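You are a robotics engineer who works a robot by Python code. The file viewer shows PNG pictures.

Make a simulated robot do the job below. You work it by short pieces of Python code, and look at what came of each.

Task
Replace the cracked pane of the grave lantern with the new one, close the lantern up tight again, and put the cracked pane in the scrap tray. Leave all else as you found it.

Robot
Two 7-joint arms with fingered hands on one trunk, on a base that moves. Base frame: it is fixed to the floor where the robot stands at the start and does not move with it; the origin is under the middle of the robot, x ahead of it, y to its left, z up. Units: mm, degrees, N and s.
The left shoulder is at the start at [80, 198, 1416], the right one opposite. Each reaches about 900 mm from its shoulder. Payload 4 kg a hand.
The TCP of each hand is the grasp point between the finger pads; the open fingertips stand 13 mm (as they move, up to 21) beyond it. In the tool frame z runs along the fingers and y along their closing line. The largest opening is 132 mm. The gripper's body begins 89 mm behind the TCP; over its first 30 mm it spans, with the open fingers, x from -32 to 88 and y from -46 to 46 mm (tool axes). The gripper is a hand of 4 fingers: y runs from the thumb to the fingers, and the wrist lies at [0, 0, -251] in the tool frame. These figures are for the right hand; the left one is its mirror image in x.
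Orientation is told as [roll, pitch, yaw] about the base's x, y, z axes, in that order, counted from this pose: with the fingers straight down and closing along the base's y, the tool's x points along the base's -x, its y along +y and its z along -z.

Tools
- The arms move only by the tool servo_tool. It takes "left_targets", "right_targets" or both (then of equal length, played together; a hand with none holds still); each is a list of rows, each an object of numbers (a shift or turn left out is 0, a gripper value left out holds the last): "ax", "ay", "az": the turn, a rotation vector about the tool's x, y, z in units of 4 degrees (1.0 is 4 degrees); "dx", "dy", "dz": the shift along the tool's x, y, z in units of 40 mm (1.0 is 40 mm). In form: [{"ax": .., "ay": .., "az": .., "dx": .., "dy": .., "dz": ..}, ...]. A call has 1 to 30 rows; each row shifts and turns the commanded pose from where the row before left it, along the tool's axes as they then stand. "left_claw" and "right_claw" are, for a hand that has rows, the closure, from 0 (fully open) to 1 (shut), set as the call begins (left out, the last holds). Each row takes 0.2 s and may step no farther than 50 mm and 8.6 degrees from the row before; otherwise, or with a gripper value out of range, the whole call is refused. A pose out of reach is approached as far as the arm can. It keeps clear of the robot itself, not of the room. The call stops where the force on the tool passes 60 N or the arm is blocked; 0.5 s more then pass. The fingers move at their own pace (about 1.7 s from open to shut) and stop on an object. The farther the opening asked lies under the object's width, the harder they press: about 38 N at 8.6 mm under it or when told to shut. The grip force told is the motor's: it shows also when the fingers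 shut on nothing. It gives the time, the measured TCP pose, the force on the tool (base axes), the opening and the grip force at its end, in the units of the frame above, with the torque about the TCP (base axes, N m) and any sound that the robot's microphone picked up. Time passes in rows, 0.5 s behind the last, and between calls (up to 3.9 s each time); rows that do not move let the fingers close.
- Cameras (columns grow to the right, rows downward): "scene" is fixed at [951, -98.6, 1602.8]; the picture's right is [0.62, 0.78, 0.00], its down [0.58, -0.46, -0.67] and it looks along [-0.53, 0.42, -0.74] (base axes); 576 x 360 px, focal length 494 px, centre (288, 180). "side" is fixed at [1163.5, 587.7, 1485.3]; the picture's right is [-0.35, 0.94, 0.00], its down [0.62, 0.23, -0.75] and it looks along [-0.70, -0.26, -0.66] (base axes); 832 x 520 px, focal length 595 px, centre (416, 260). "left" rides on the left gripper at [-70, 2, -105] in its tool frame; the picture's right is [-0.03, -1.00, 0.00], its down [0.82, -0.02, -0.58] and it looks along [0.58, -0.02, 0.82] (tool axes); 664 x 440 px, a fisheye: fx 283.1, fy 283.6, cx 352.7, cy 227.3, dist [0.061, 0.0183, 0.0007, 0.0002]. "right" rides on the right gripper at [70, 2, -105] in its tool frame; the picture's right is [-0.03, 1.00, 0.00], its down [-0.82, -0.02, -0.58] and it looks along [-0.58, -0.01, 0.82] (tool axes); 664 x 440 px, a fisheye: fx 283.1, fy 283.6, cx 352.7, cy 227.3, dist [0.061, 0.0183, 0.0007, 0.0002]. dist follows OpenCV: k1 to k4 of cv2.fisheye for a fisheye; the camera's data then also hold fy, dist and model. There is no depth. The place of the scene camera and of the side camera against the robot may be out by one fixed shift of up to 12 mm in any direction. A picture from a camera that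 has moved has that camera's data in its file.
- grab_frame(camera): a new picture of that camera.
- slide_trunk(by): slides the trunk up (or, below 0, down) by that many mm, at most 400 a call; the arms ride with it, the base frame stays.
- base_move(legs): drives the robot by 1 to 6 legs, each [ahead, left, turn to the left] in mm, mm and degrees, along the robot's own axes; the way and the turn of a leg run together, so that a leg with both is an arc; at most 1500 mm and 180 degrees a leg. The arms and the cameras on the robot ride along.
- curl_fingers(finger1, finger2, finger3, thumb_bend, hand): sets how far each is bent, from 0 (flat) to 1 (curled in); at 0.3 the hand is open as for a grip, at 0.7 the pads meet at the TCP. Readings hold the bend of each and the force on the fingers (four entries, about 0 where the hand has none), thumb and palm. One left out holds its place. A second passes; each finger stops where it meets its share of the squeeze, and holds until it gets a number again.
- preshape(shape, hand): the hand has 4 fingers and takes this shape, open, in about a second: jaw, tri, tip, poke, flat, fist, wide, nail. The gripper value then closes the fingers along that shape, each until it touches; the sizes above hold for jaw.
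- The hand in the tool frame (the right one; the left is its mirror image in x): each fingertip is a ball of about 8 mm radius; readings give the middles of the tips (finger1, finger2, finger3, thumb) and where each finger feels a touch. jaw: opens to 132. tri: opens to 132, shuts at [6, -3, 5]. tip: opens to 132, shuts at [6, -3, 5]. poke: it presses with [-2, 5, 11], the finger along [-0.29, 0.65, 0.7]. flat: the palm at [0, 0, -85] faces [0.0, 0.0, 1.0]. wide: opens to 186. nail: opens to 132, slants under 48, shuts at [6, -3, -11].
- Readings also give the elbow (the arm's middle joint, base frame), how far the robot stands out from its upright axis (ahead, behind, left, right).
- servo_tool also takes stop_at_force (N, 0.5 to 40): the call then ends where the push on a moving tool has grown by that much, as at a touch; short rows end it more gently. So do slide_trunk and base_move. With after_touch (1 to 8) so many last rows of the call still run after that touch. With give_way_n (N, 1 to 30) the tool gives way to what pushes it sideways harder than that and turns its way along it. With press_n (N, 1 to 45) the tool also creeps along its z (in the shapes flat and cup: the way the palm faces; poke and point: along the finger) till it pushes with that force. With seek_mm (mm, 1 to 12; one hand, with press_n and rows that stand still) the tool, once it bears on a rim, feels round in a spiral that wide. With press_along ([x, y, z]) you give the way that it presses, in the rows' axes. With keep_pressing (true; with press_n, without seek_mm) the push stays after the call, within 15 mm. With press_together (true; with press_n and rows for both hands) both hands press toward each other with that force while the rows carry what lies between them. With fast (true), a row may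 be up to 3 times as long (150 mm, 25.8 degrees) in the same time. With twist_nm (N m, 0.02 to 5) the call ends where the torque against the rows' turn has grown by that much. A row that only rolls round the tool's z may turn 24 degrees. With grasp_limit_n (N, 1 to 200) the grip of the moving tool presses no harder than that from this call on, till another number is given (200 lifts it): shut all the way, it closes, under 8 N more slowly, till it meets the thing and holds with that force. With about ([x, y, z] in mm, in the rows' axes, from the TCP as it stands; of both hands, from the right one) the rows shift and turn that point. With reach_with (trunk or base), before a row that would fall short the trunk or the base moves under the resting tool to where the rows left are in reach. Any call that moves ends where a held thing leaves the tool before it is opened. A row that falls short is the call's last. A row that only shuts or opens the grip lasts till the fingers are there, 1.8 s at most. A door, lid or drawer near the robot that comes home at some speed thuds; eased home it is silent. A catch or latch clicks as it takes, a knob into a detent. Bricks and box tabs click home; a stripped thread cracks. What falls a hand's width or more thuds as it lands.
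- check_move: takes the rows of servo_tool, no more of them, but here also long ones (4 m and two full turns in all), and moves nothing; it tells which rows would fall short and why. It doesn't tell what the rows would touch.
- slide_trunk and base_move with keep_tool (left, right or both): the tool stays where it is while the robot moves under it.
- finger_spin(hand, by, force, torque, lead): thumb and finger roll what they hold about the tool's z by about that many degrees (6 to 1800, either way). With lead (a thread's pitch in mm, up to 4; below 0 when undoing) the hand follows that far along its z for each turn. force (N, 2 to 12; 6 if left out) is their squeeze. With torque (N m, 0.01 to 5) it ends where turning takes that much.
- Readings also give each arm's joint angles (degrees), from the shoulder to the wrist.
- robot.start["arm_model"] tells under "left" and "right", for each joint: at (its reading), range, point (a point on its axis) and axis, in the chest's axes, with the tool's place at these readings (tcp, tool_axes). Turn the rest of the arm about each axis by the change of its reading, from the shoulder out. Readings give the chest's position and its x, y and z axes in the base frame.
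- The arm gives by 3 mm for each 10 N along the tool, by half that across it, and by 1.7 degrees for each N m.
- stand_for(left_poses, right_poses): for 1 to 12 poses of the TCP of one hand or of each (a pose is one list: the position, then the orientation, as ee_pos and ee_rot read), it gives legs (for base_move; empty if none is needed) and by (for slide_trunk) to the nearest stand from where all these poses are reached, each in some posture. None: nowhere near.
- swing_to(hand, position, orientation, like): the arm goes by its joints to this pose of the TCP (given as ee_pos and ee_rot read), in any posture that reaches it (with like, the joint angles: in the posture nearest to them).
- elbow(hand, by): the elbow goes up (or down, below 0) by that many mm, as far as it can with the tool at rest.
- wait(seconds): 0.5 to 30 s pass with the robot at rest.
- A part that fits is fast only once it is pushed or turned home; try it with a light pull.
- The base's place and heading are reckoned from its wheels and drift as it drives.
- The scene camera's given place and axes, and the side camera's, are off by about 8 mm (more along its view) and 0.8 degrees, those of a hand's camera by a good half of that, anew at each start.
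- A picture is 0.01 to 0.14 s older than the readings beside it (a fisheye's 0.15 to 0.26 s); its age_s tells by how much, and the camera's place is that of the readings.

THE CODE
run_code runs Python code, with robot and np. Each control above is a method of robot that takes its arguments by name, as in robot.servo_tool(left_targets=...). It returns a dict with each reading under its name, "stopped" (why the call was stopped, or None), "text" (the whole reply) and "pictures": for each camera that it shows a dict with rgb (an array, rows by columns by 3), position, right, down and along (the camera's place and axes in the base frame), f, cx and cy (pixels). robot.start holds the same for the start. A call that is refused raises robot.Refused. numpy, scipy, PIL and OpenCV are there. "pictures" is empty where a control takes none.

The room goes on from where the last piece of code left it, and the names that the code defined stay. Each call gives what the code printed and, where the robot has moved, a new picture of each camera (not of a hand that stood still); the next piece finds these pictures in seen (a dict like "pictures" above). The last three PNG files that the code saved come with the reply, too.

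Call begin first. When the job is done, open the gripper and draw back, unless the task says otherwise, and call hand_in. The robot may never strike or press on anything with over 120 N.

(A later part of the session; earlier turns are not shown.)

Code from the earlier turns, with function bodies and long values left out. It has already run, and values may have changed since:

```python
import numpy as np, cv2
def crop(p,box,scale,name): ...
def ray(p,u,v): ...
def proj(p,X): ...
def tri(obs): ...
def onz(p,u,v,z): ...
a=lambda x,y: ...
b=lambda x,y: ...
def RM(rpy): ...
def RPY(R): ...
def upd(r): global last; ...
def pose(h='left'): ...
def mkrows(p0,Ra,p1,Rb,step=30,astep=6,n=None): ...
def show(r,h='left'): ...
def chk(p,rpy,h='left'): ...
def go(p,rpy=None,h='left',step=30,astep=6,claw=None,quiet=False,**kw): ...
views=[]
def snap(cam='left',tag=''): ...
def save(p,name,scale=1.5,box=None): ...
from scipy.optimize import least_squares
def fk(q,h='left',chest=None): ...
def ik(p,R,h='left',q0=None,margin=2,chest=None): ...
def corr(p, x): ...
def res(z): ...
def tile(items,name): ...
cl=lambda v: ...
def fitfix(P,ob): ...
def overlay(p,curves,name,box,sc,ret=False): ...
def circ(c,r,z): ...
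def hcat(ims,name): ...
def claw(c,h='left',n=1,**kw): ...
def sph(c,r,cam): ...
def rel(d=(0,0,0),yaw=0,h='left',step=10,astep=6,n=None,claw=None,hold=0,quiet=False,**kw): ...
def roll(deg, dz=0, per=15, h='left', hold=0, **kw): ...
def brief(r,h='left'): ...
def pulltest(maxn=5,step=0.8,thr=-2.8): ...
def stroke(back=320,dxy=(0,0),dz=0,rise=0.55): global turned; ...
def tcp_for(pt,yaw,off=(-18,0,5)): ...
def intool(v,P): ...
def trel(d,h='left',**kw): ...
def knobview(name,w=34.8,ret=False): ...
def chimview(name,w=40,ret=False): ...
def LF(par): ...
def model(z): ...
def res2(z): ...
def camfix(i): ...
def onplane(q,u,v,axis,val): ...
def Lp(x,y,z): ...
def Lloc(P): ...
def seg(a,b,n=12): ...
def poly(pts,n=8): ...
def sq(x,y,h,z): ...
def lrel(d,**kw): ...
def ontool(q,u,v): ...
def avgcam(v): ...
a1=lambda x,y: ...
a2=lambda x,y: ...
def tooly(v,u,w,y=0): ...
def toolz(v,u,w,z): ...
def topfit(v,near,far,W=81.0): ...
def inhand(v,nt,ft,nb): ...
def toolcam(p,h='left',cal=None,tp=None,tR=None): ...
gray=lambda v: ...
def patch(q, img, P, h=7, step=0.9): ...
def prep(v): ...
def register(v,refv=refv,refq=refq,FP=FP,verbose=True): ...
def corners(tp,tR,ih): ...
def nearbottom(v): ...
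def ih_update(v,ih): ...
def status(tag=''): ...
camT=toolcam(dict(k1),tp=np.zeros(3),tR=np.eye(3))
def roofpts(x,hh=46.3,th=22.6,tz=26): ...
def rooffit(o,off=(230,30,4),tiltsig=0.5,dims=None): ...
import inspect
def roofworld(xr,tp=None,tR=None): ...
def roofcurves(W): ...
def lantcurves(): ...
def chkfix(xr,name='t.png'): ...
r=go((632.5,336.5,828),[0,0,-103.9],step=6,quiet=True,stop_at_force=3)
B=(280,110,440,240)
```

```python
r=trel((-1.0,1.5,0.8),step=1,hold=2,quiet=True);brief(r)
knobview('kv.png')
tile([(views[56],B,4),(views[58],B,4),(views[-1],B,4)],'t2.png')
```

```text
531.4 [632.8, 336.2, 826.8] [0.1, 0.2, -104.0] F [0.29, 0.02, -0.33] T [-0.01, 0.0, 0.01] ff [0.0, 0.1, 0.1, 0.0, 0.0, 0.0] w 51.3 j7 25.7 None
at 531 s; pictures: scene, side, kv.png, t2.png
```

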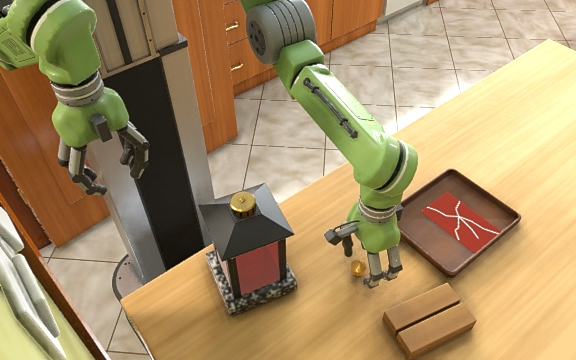

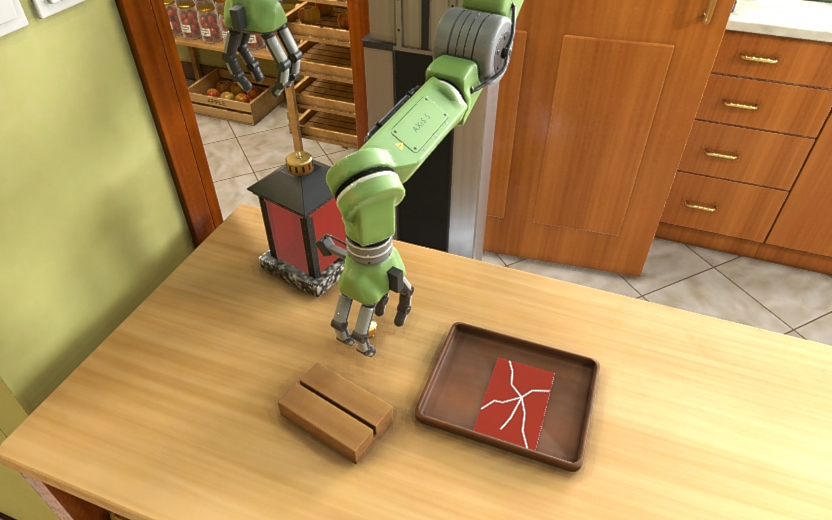

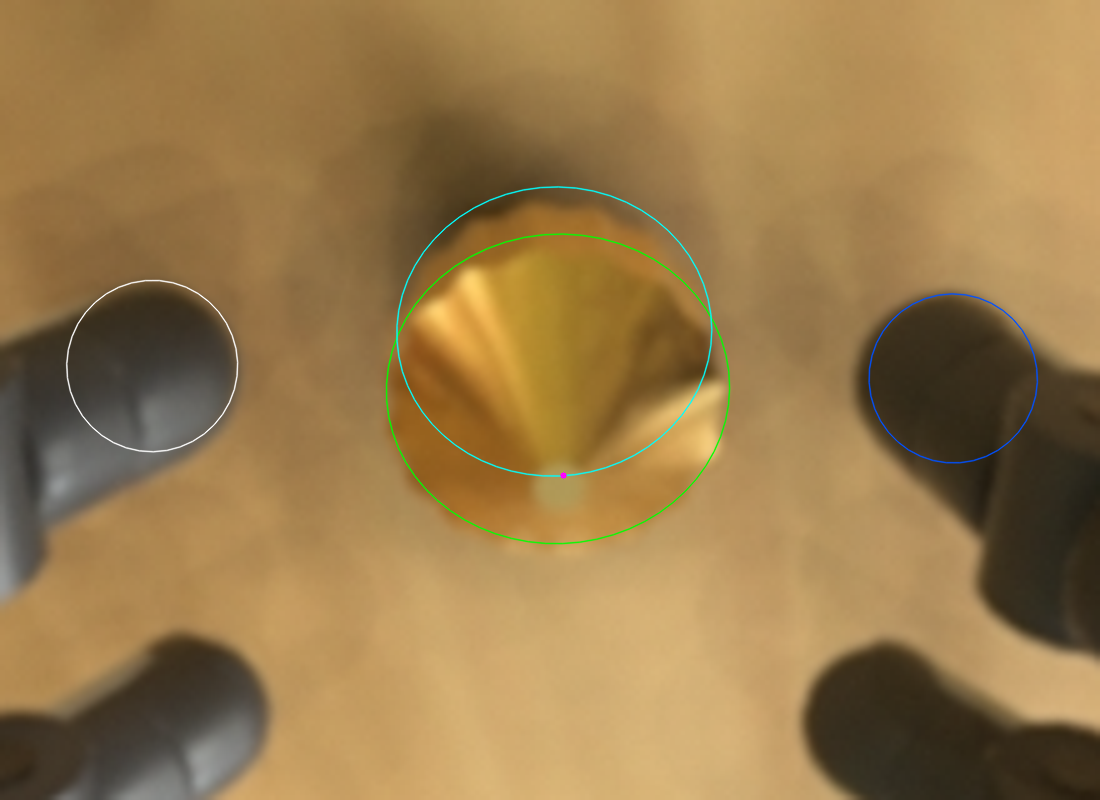

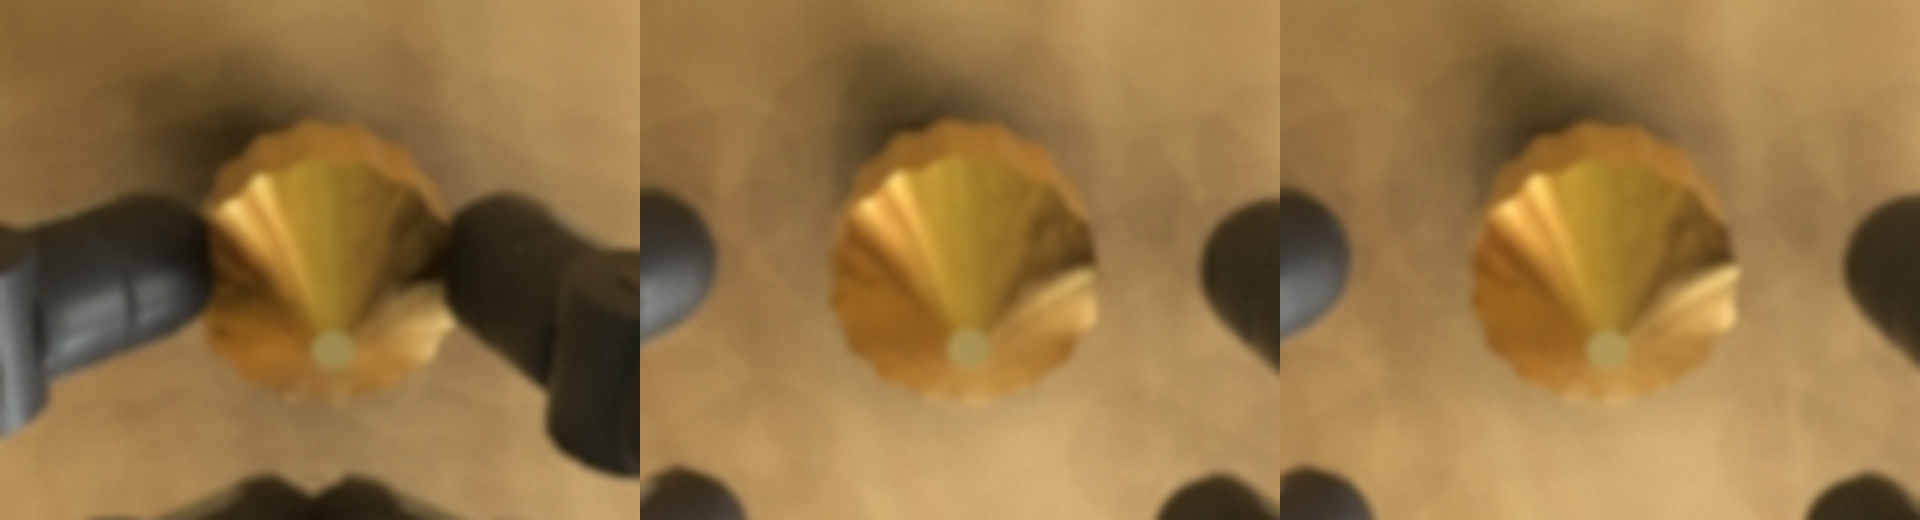

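```python
r=claw(0.72,n=2,grasp_limit_n=10);brief(r)
r=claw(1.0,n=8,grasp_limit_n=5);brief(r)
r=claw(1.0,n=6,grasp_limit_n=14);brief(r);print(r['left_fingertips'],r['left_touch'])
g1=snap('left','g1')
r=rel((0,0,8),step=2,hold=2,quiet=True);brief(r)
g2=snap('left','g2')
tile([(views[56],B,4),(g1,B,4),(g2,B,4)],'t2.png')
```

```text
532.4 [632.8, 336.2, 826.9] [0.2, 0.1, -104.0] F [0.0, -0.13, -0.06] T [0.0, -0.02, -0.02] ff [0.1, 0.1, 0.0, 0.1, 0.0, 0.0] w 35.0 j7 25.7 None
534.6 [632.7, 336.2, 826.8] [0.2, 0.1, -104.0] F [0.14, -0.01, 0.15] T [0.01, 0.02, -0.01] ff [2.5, 0.0, 0.1, 0.0, 2.4, 0.0] w 16.3 j7 25.8 None
536.3 [632.8, 336.2, 826.7] [0.1, 0.1, -104.0] F [-0.11, -0.02, -0.2] T [-0.01, 0.01, -0.01] ff [10.2, 0.0, 0.0, 0.0, 10.2, 0.1] w 14.3 j7 25.7 None
[[-18.0, 19.6, 4.8], [18.3, 6.6, 5.4], [17.2, -3.5, 4.7], [-18.3, -18.3, 5.4]] [[-18.2, 13.8, 4.7], None, None, [-18.3, -13.8, 5.3]]
537.6 [632.7, 335.8, 835.7] [0.2, 0.1, -104.0] F [0.17, -0.1, -0.23] T [0.01, -0.01, 0.0] ff [12.2, 0.1, 0.1, 0.1, 12.3, 0.1] w 14.4 j7 26.7 None
at 538 s; pictures: scene, left, side, t2.png
```

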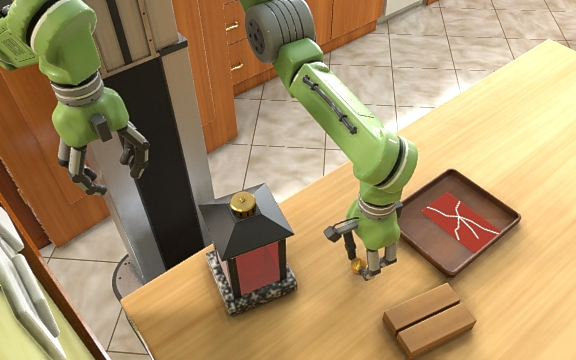

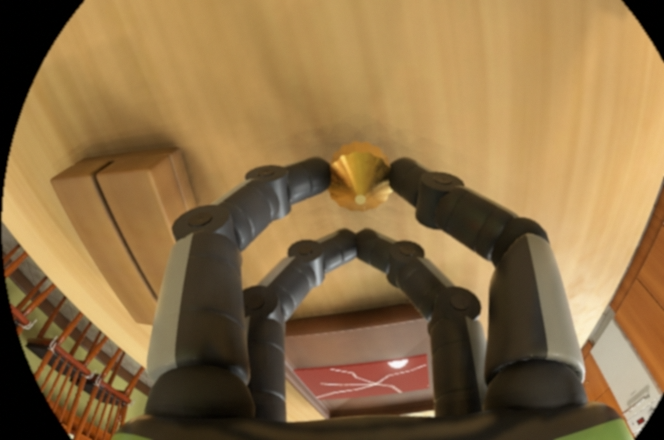

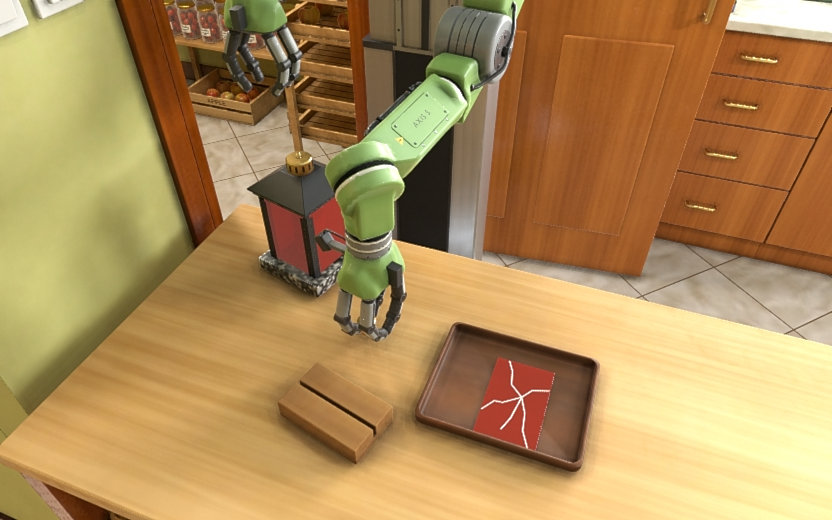

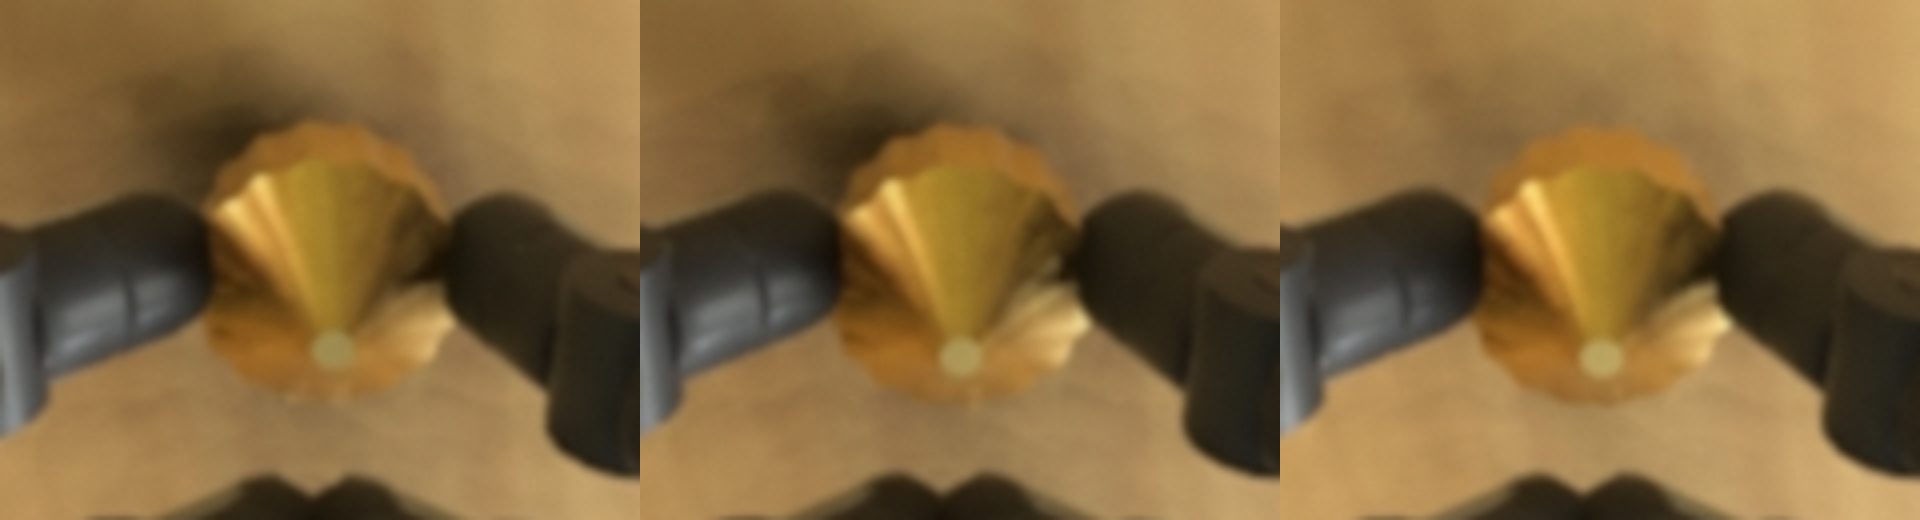

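```python
r=go((625,325,950),[0,0,-103.9],step=15,quiet=True);brief(r)
r=go((590,280,1066),[0,0,-103.9],step=15,quiet=True);brief(r)
r=go((512.0,182.0,1066),[0,0,-103.9],step=12,quiet=True);brief(r)
r=go((512.0,182.0,1054),[0,0,-103.9],step=3,quiet=True,stop_at_force=2.5);brief(r)
g3=snap('left','g3')
B2=(290,85,430,225)
tile([(views[48],B2,4),(views[49],B2,4),(g3,B2,4)],'t2.png')
s=snap('side');d=snap('scene');tile([(s,(260,100,340,190),8),(d,(205,150,285,240),8)],'t.png')
```

```text
539.7 [624.6, 324.3, 948.9] [0.2, -0.2, -104.0] F [-0.4, -0.2, -0.8] T [0.01, -0.01, 0.01] ff [12.3, 0.0, 0.0, 0.0, 12.3, 0.0] w 14.4 j7 39.5 None
541.8 [591.2, 279.6, 1066.1] [-0.1, 0.2, -104.1] F [-0.2, 0.4, -0.1] T [-0.01, 0.02, 0.02] ff [12.4, 0.1, 0.0, 0.0, 12.3, 0.1] w 14.4 j7 62.4 None
544.6 [512.2, 183.0, 1066.8] [-0.5, -0.1, -103.5] F [0.2, 0.4, 0.8] T [0.01, 0.02, 0.01] ff [12.2, 0.1, 0.1, 0.0, 12.3, 0.0] w 14.4 j7 82.3 None
546.1 [514.3, 182.0, 1055.5] [0.2, 0.0, -103.9] F [-0.1, 1.2, -0.2] T [-0.02, -0.02, 0.0] ff [12.3, 0.1, 0.1, 0.0, 12.6, 0.0] w 14.3 j7 80.2 None
at 546 s; pictures: scene, left, side, t2.png, t.png
```

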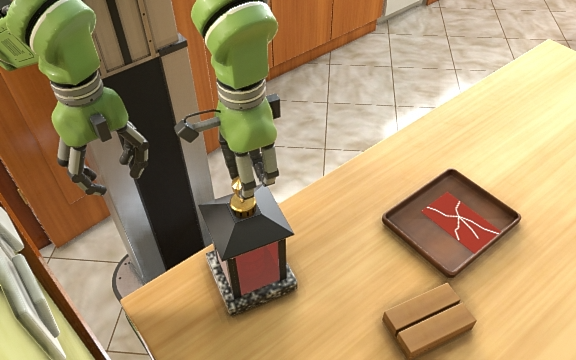

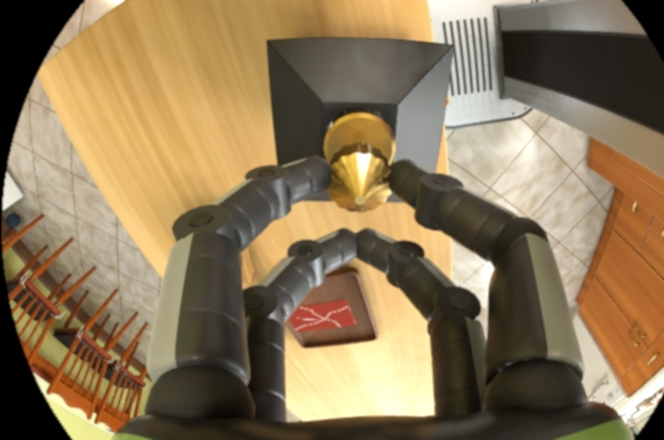

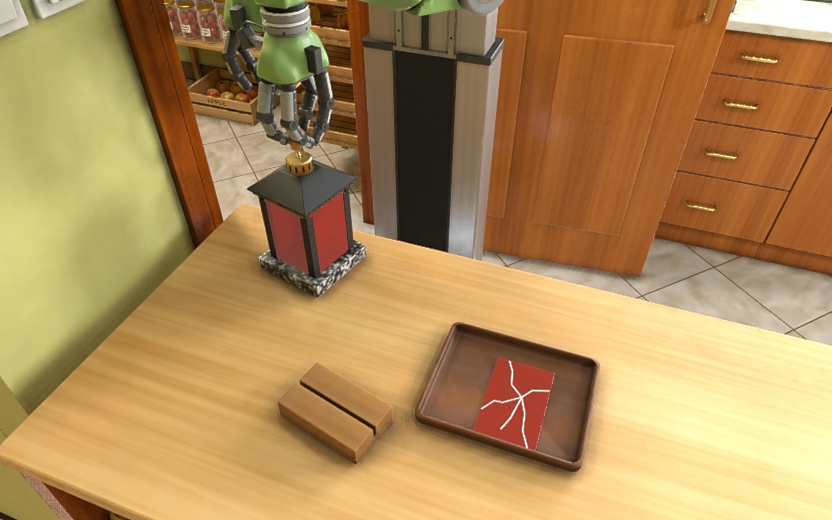

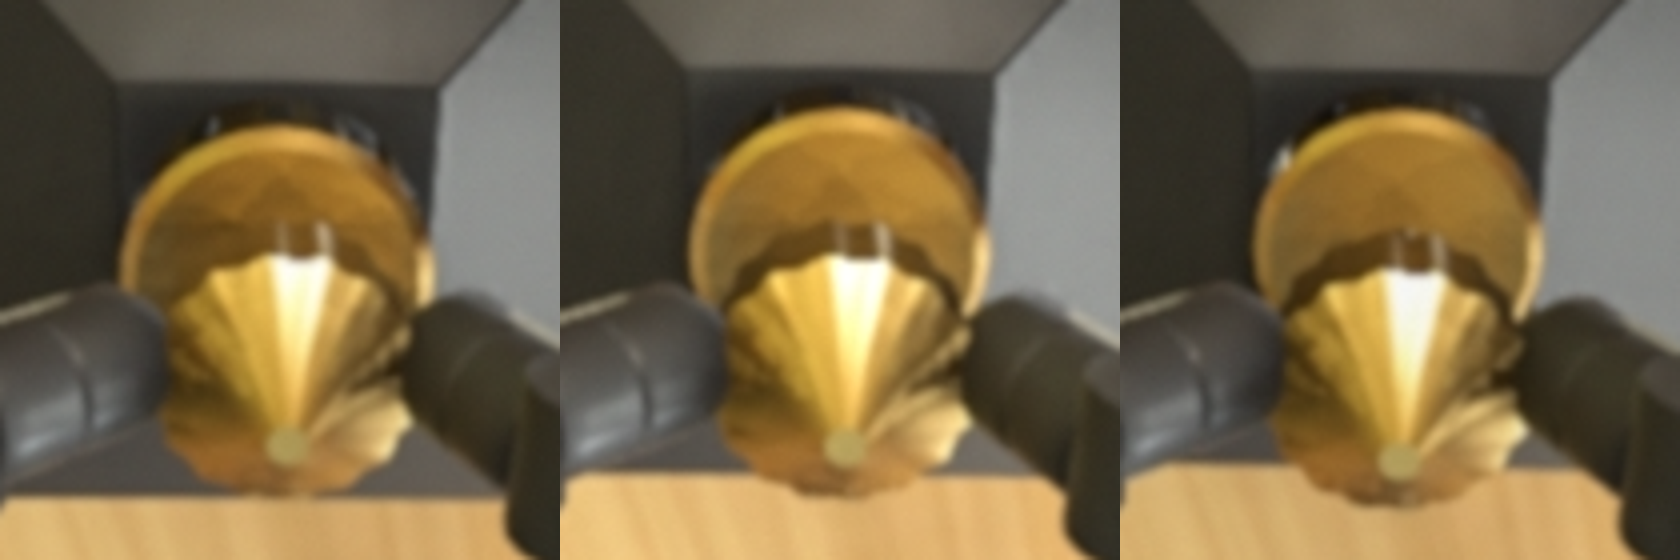

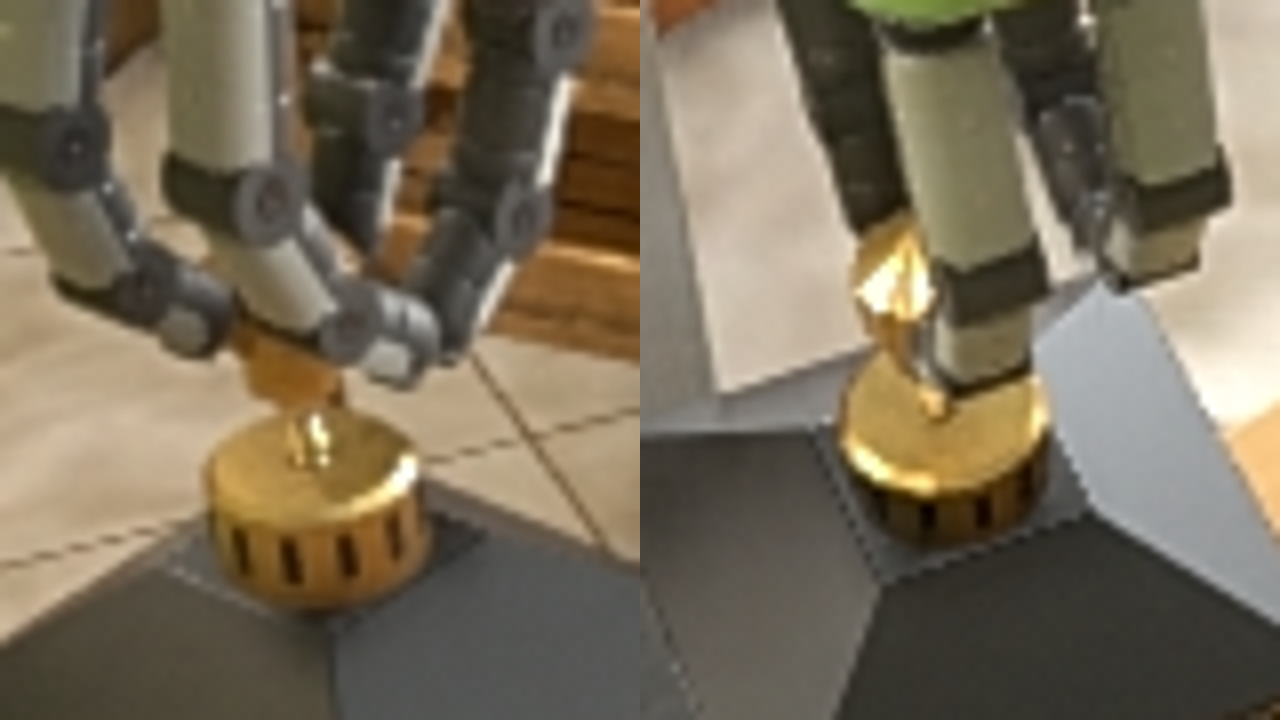

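```python
def chimfit(l,rr,t,off=(290,85,4),R=20.5):
    th=np.linspace(0,2*np.pi,361)
    def f(x):
        uv=proj(camT,np.c_[x[0]+R*np.cos(th),x[1]+R*np.sin(th),0*th+x[2]])
        uv=(uv-np.array(off[:2]))*off[2]
        return [uv[:,0].min()-l,uv[:,0].max()-rr,uv[:,1].min()-t]
    return least_squares(f,[-18,0,30.]).x
print('48',chimfit(119,436,124),views[48]['tp'])
print('49',chimfit(128,432,108),views[49]['tp'])
print('now',chimfit(132,423,108),g3['tp'])
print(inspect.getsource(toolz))
for nm,(u,v) in dict(ref=(287,447),now=(279,462)).items():
    print(nm,onz(camT,(290+u/4,85+v/4),-14) if True else '')
```

```text
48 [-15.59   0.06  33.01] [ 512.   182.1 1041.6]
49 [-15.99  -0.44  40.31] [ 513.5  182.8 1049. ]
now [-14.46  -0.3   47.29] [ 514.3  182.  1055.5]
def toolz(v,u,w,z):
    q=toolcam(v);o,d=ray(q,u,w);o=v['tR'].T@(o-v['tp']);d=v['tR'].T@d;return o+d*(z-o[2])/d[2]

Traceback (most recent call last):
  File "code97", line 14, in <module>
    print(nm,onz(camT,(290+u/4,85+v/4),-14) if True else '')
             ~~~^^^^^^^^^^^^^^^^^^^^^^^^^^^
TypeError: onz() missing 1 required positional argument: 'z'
at 546 s; pictures: none, as the robot has not moved
```

```python
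r=trel((0.1,-1.2,6),step=1.5,quiet=True,stop_at_force=2);brief(r)
g4=snap('left','g4')
s=snap('side');d=snap('scene');tile([(s,(260,100,340,190),8),(d,(205,150,285,240),8)],'t.png')
tile([(views[48],B2,4),(views[49],B2,4),(g4,B2,4)],'t2.png')
```

```text
547.4 [510.5, 180.4, 1047.9] [0.2, 0.0, -103.9] F [0.3, -1.1, -0.9] T [0.0, -0.01, 0.02] ff [12.4, 0.0, 0.1, 0.0, 12.5, 0.0] w 14.3 j7 79.6 None
at 547 s; pictures: scene, left, side, t.png, t2.png
```

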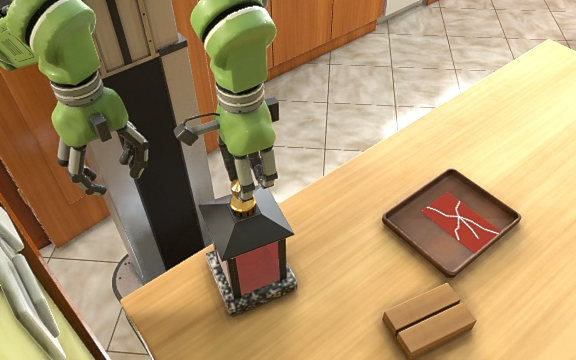

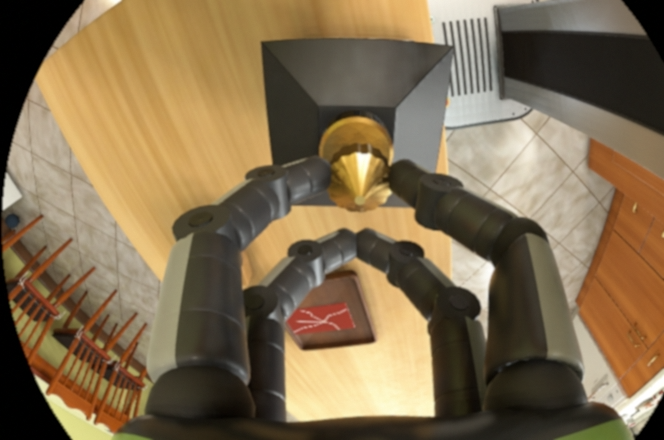

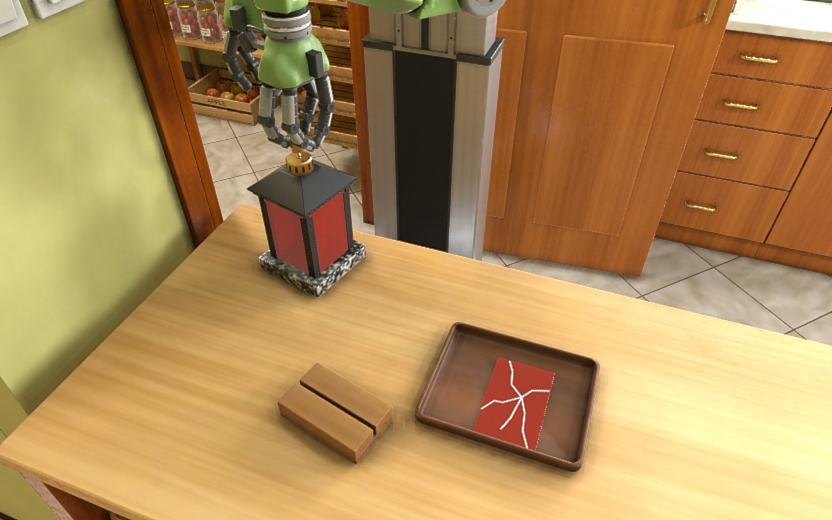

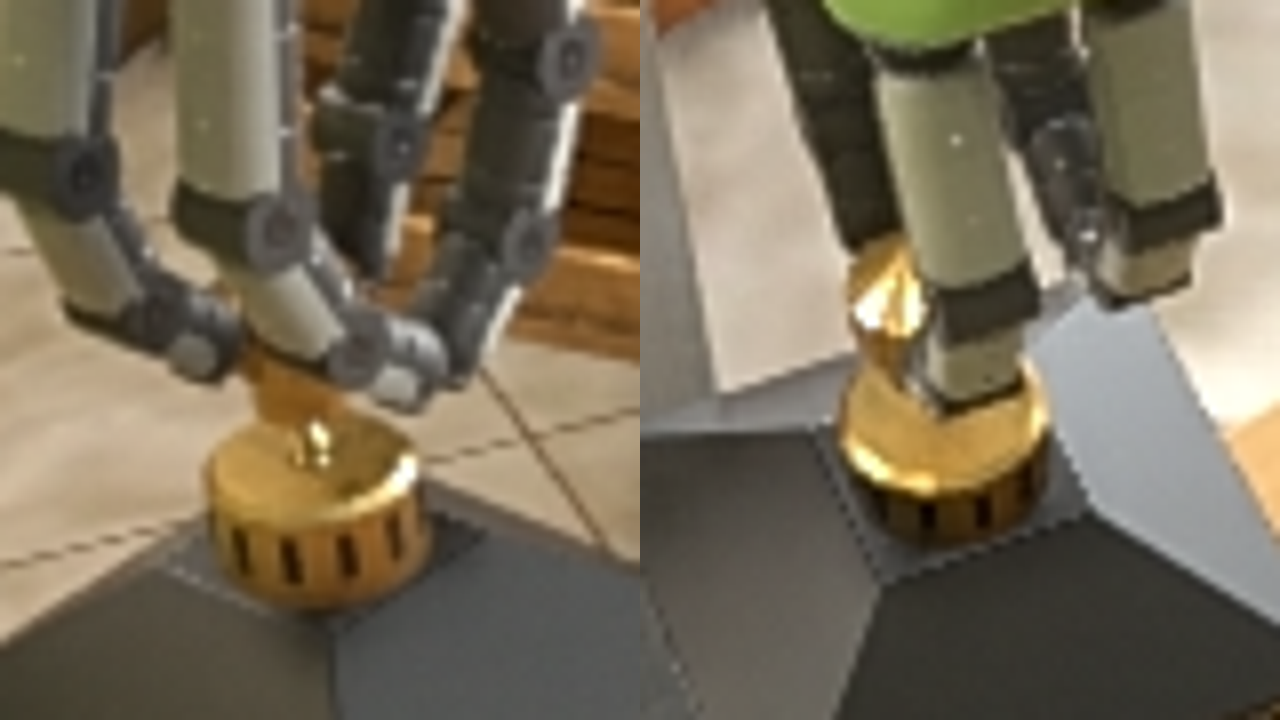

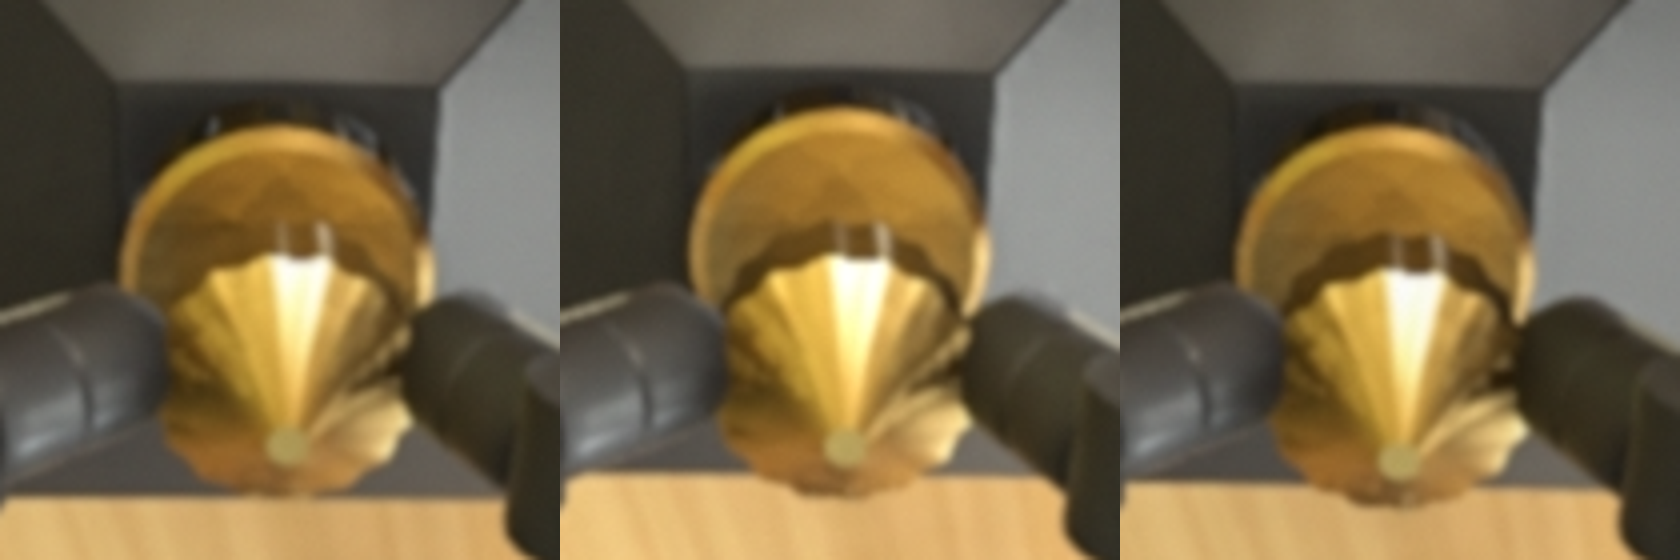

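```python
print('now',chimfit(1233-1120,1535-1120,124),g4['tp'])
def pz(u,v,z):
    o,d=ray(camT,u,v);return o+d*(z-o[2])/d[2]
for nm,(u,v) in dict(ref=(287,447),now=(279,462)).items():
    print(nm,pz(290+u/4,85+v/4,-14))
```

```text
now [-13.82   1.69  40.45] [ 510.5  180.4 1047.9]
ref [-17.2    0.34 -14.  ]
now [-15.59   1.04 -14.  ]
at 547 s; pictures: none, as the robot has not moved
```

```python
r=trel((0.4,0.9,1),step=1.5,hold=1,quiet=True,stop_at_force=2);brief(r)
r=trel((0,0,8),step=0.8,quiet=True,stop_at_force=2);brief(r)
r=upd(robot.wait(seconds=0.6));brief(r)
g5=snap('left','g5')
s=snap('side');d=snap('scene');tile([(s,(260,100,340,190),8),(d,(205,150,285,240),8)],'t.png')
tile([(views[48],B2,4),(g4,B2,4),(g5,B2,4)],'t2.png')
```

```text
548.3 [511.1, 179.6, 1046.5] [0.2, 0.0, -103.9] F [0.4, -0.6, 0.0] T [0.01, -0.05, -0.02] ff [12.9, 0.0, 0.0, 0.0, 13.1, 0.0] w 14.5 j7 79.3 None
551.0 [511.5, 181.7, 1041.4] [0.2, 0.0, -103.9] F [0.0, 0.0, 0.9] T [0.0, 0.0, 0.0] ff [13.0, 0.1, 0.0, 0.0, 12.8, 0.1] w 14.4 j7 78.4 None
551.6 [511.5, 181.7, 1041.4] [0.2, 0.0, -103.9] F [0.24, -0.32, 0.13] T [0.0, 0.01, -0.01] ff [13.0, 0.0, 0.0, 0.0, 12.7, 0.1] w 14.3 j7 78.4 None
at 552 s; pictures: scene, left, side, t.png, t2.png
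```

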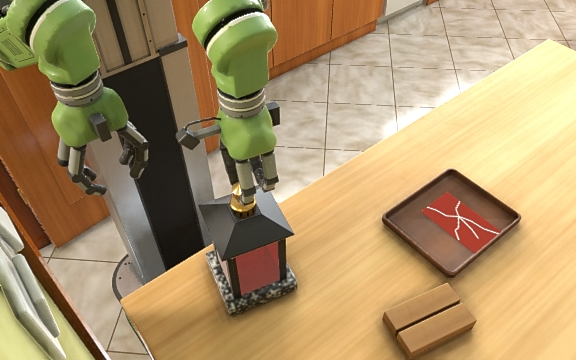

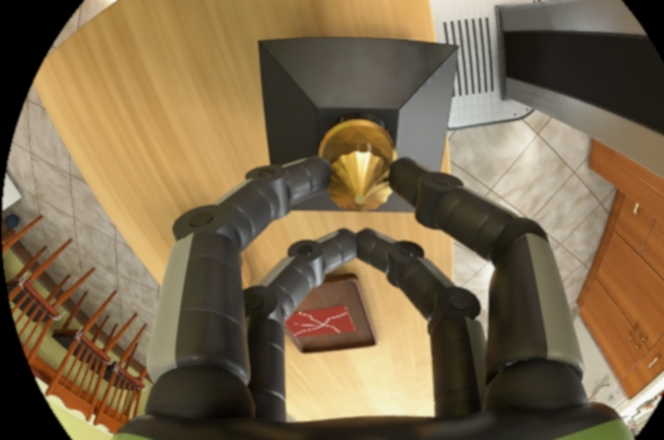

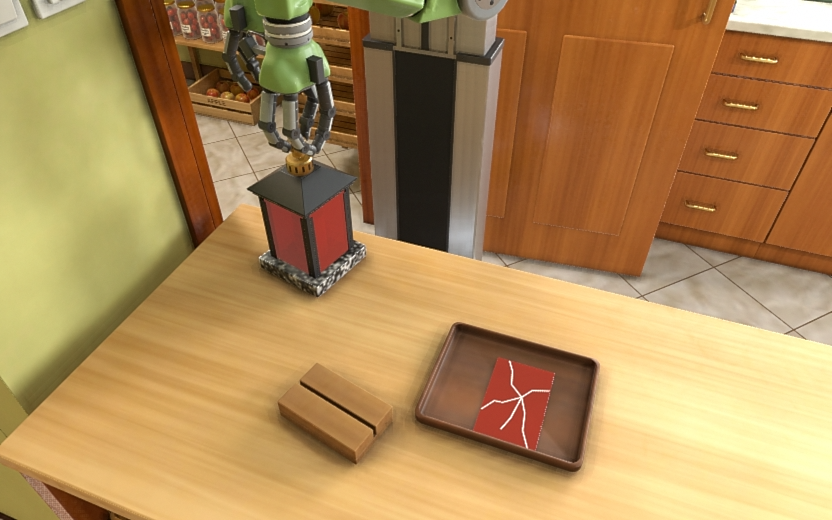

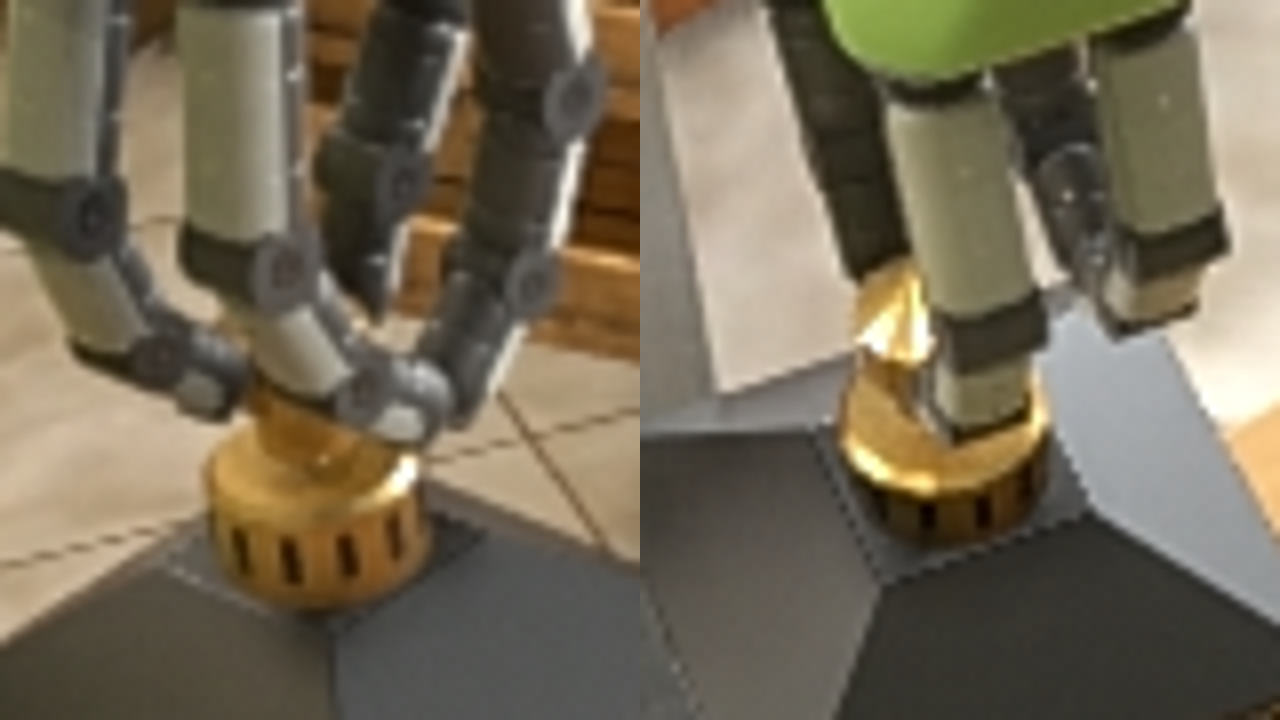

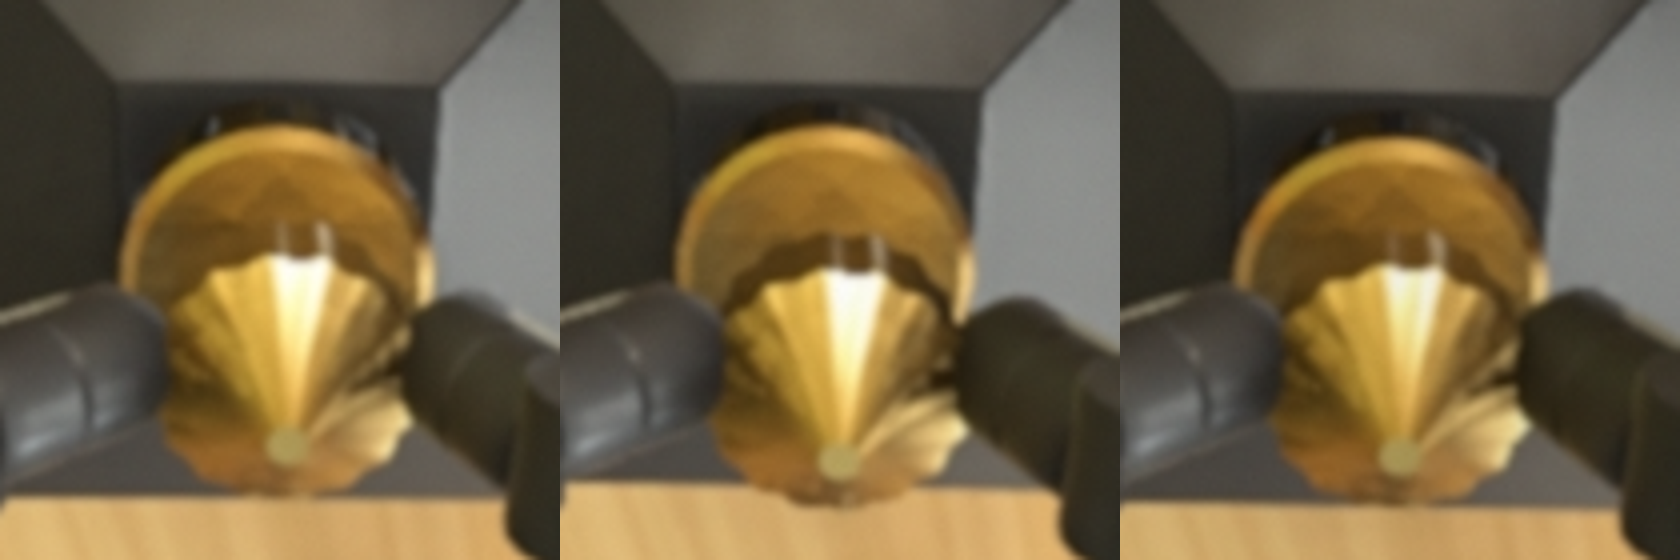

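```python
AX=[-16.5,0.7,0]
r=upd(robot.servo_tool(left_targets=[{}]*4,press_n=2));brief(r)
for i in range(2):
    r=roll(-48,per=8,hold=2,about=AX,press_n=2,twist_nm=0.2);brief(r)
    if r['stopped']: break
g6=snap('left','g6')
s=snap('side');d=snap('scene');tile([(s,(260,100,340,190),8),(d,(205,150,285,240),8)],'t.png')
tile([(g5,B2,4),(g6,B2,4)],'t2.png')
p,R_=pose();print(p+R_@np.array(AX))
```

```text
552.9 [511.5, 181.7, 1041.2] [0.2, -0.1, -103.9] F [0.67, -0.15, 1.58] T [-0.06, 0.03, 0.02] ff [13.9, 0.1, 0.0, 0.1, 13.1, 0.0] w 14.4 j7 77.2 None
554.7 [522.5, 172.9, 1040.3] [0.2, 0.1, -152.3] F [-2.87, 0.14, 0.81] T [-0.01, 0.07, 0.05] ff [12.7, 0.1, 0.0, 0.1, 14.2, 0.0] w 15.1 j7 33.6 None
556.5 [523.7, 161.6, 1040.2] [-0.1, 0.1, 159.8] F [-3.92, 0.5, 1.56] T [0.02, 0.03, 0.03] ff [14.2, 0.1, 0.0, 0.0, 13.1, 0.1] w 15.1 j7 -7.1 None
[ 507.97  166.64 1040.17]
at 557 s; pictures: scene, left, side, t.png, t2.png
```

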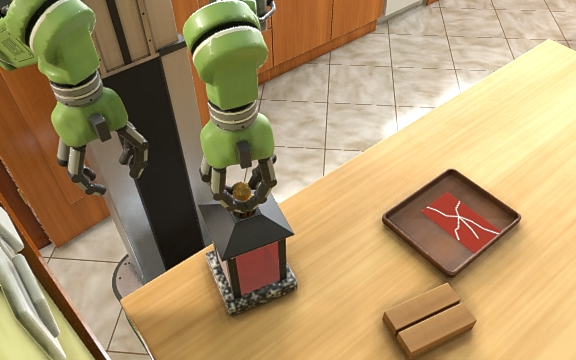

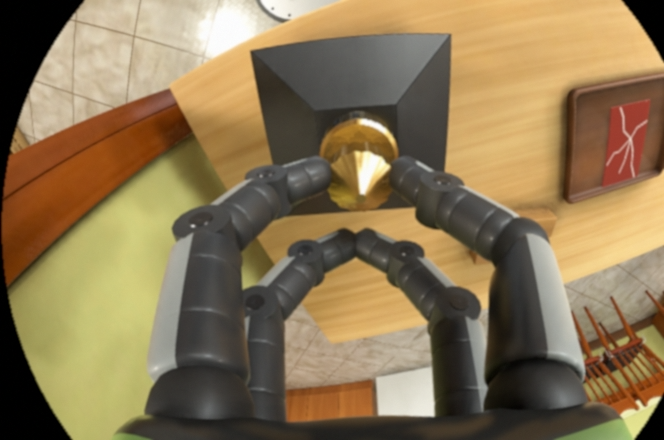

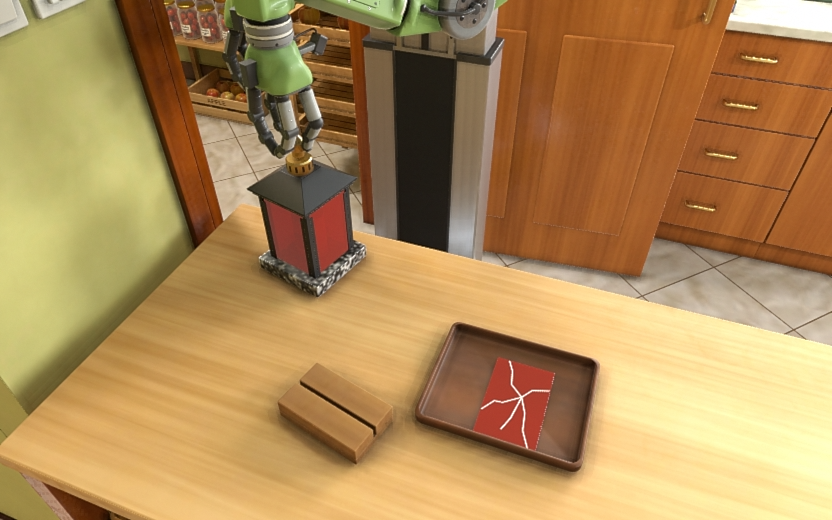

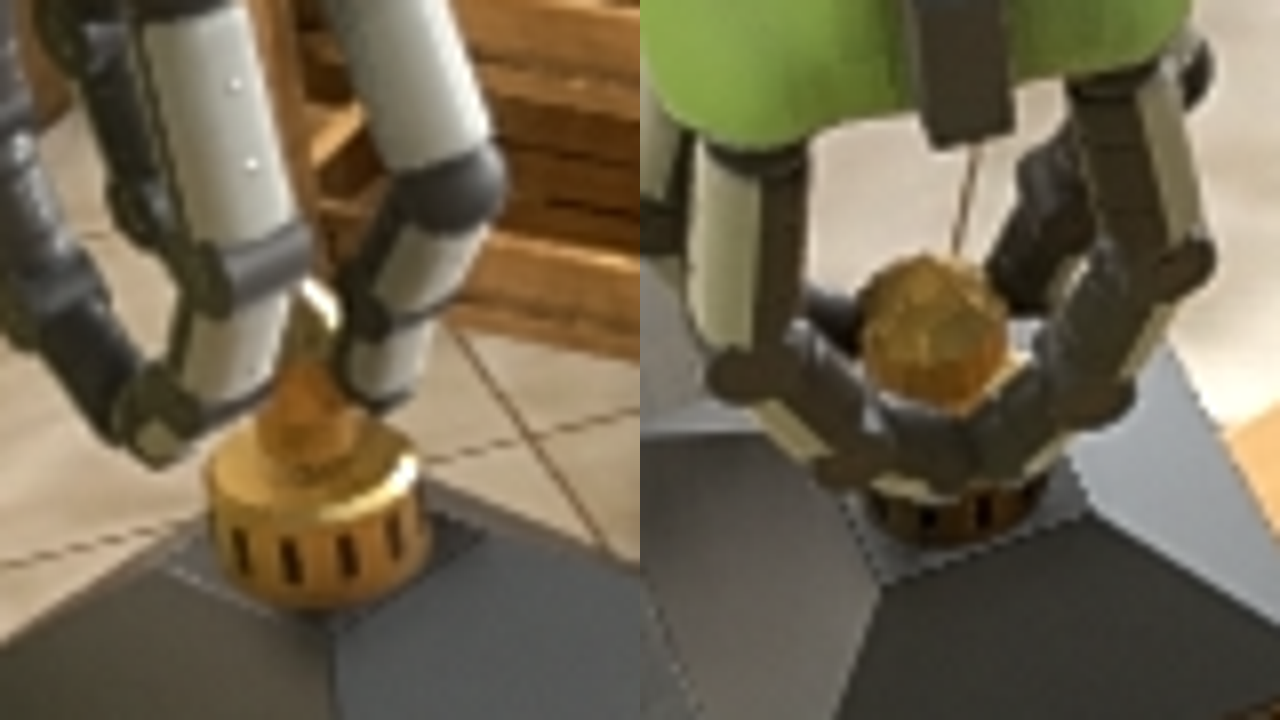

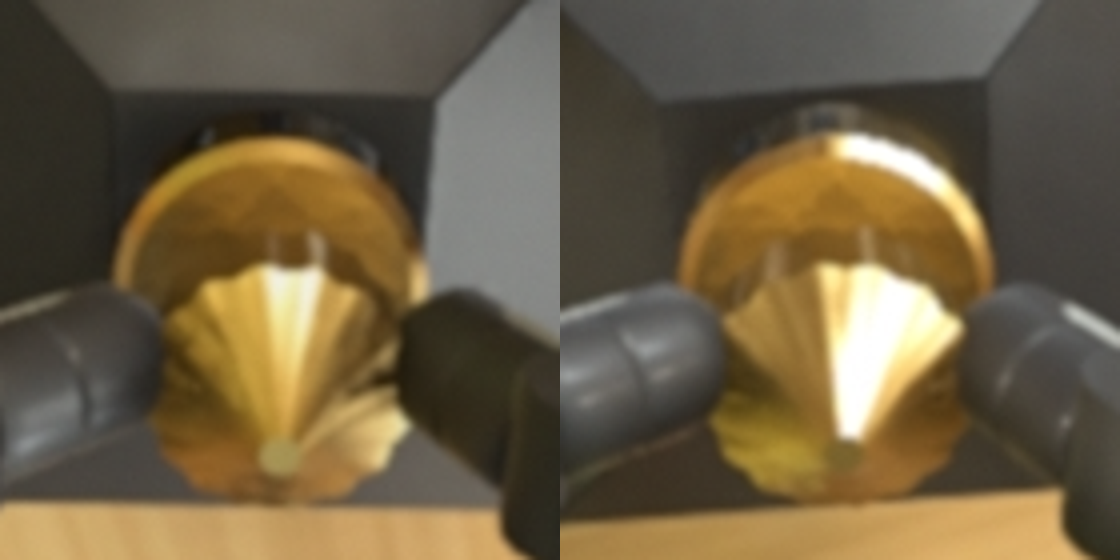

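```python
def relax(r,k=0.15,mx=1.0):
    F=np.array(r.get('left_mean force') or r['left_force']);d=np.clip(np.array([F[0],F[1],0])*k,-mx,mx)
    return rel(d,step=2,hold=2,quiet=True)
r=relax(r);brief(r)
tot=96
for i in range(3):
    r=roll(-44,per=7.4,hold=2,about=AX,press_n=2,twist_nm=0.2);brief(r);tot+=44
    if r['stopped']: break
    if np.hypot(*r['left_mean force'][:2])>2.5: r=relax(r);brief(r)
g7=snap('left','g7')
s=snap('side');d=snap('scene');tile([(s,(260,100,340,190),8),(d,(205,150,285,240),8)],'t.png')
tile([(g6,B2,4),(g7,B2,4)],'t2.png')
p,R_=pose();print(p+R_@np.array(AX),tot)
```

```text
557.2 [523.6, 161.6, 1040.0] [-0.1, 0.1, 159.9] F [-3.1, 0.53, 3.09] T [0.01, 0.09, 0.04] ff [14.0, 0.0, 0.1, 0.1, 13.4, 0.0] w 15.1 j7 -7.1 None
559.0 [515.1, 151.7, 1039.2] [-0.2, 0.1, 116.0] F [-2.75, 1.6, 1.16] T [0.01, 0.02, 0.05] ff [14.0, 0.0, 0.1, 0.1, 12.6, 0.0] w 15.1 j7 -42.0 None
559.7 [515.1, 151.7, 1039.2] [-0.2, 0.0, 116.0] F [-2.71, 1.43, 1.08] T [0.04, 0.05, 0.06] ff [13.9, 0.0, 0.0, 0.0, 12.7, 0.0] w 15.1 j7 -42.0 None
561.8 [503.7, 150.3, 1040.3] [-0.2, -0.2, 71.9] F [-0.94, 2.94, 1.16] T [0.04, 0.01, 0.05] ff [13.8, 0.1, 0.0, 0.0, 12.0, 0.0] w 15.0 j7 -84.2 None
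562.9 [503.5, 150.4, 1040.2] [-0.3, -0.2, 71.9] F [0.52, 2.25, 3.1] T [0.06, -0.02, 0.03] ff [12.9, 0.0, 0.0, 0.0, 13.1, 0.0] w 15.1 j7 -84.3 None
565.0 [494.1, 158.6, 1039.8] [-0.1, -0.3, 28.1] F [1.97, 2.43, 1.65] T [0.03, -0.03, 0.0] ff [13.2, 0.0, 0.0, 0.0, 12.3, 0.0] w 15.0 j7 -128.1 None
566.1 [494.1, 158.7, 1039.8] [-0.1, -0.3, 28.1] F [2.09, 1.93, 1.21] T [0.05, -0.04, 0.09] ff [12.9, 0.1, 0.1, 0.0, 12.7, 0.0] w 15.0 j7 -128.1 None
[ 508.33  167.09 1039.89] 228
at 566 s; pictures: scene, left, side, t.png, t2.png
```

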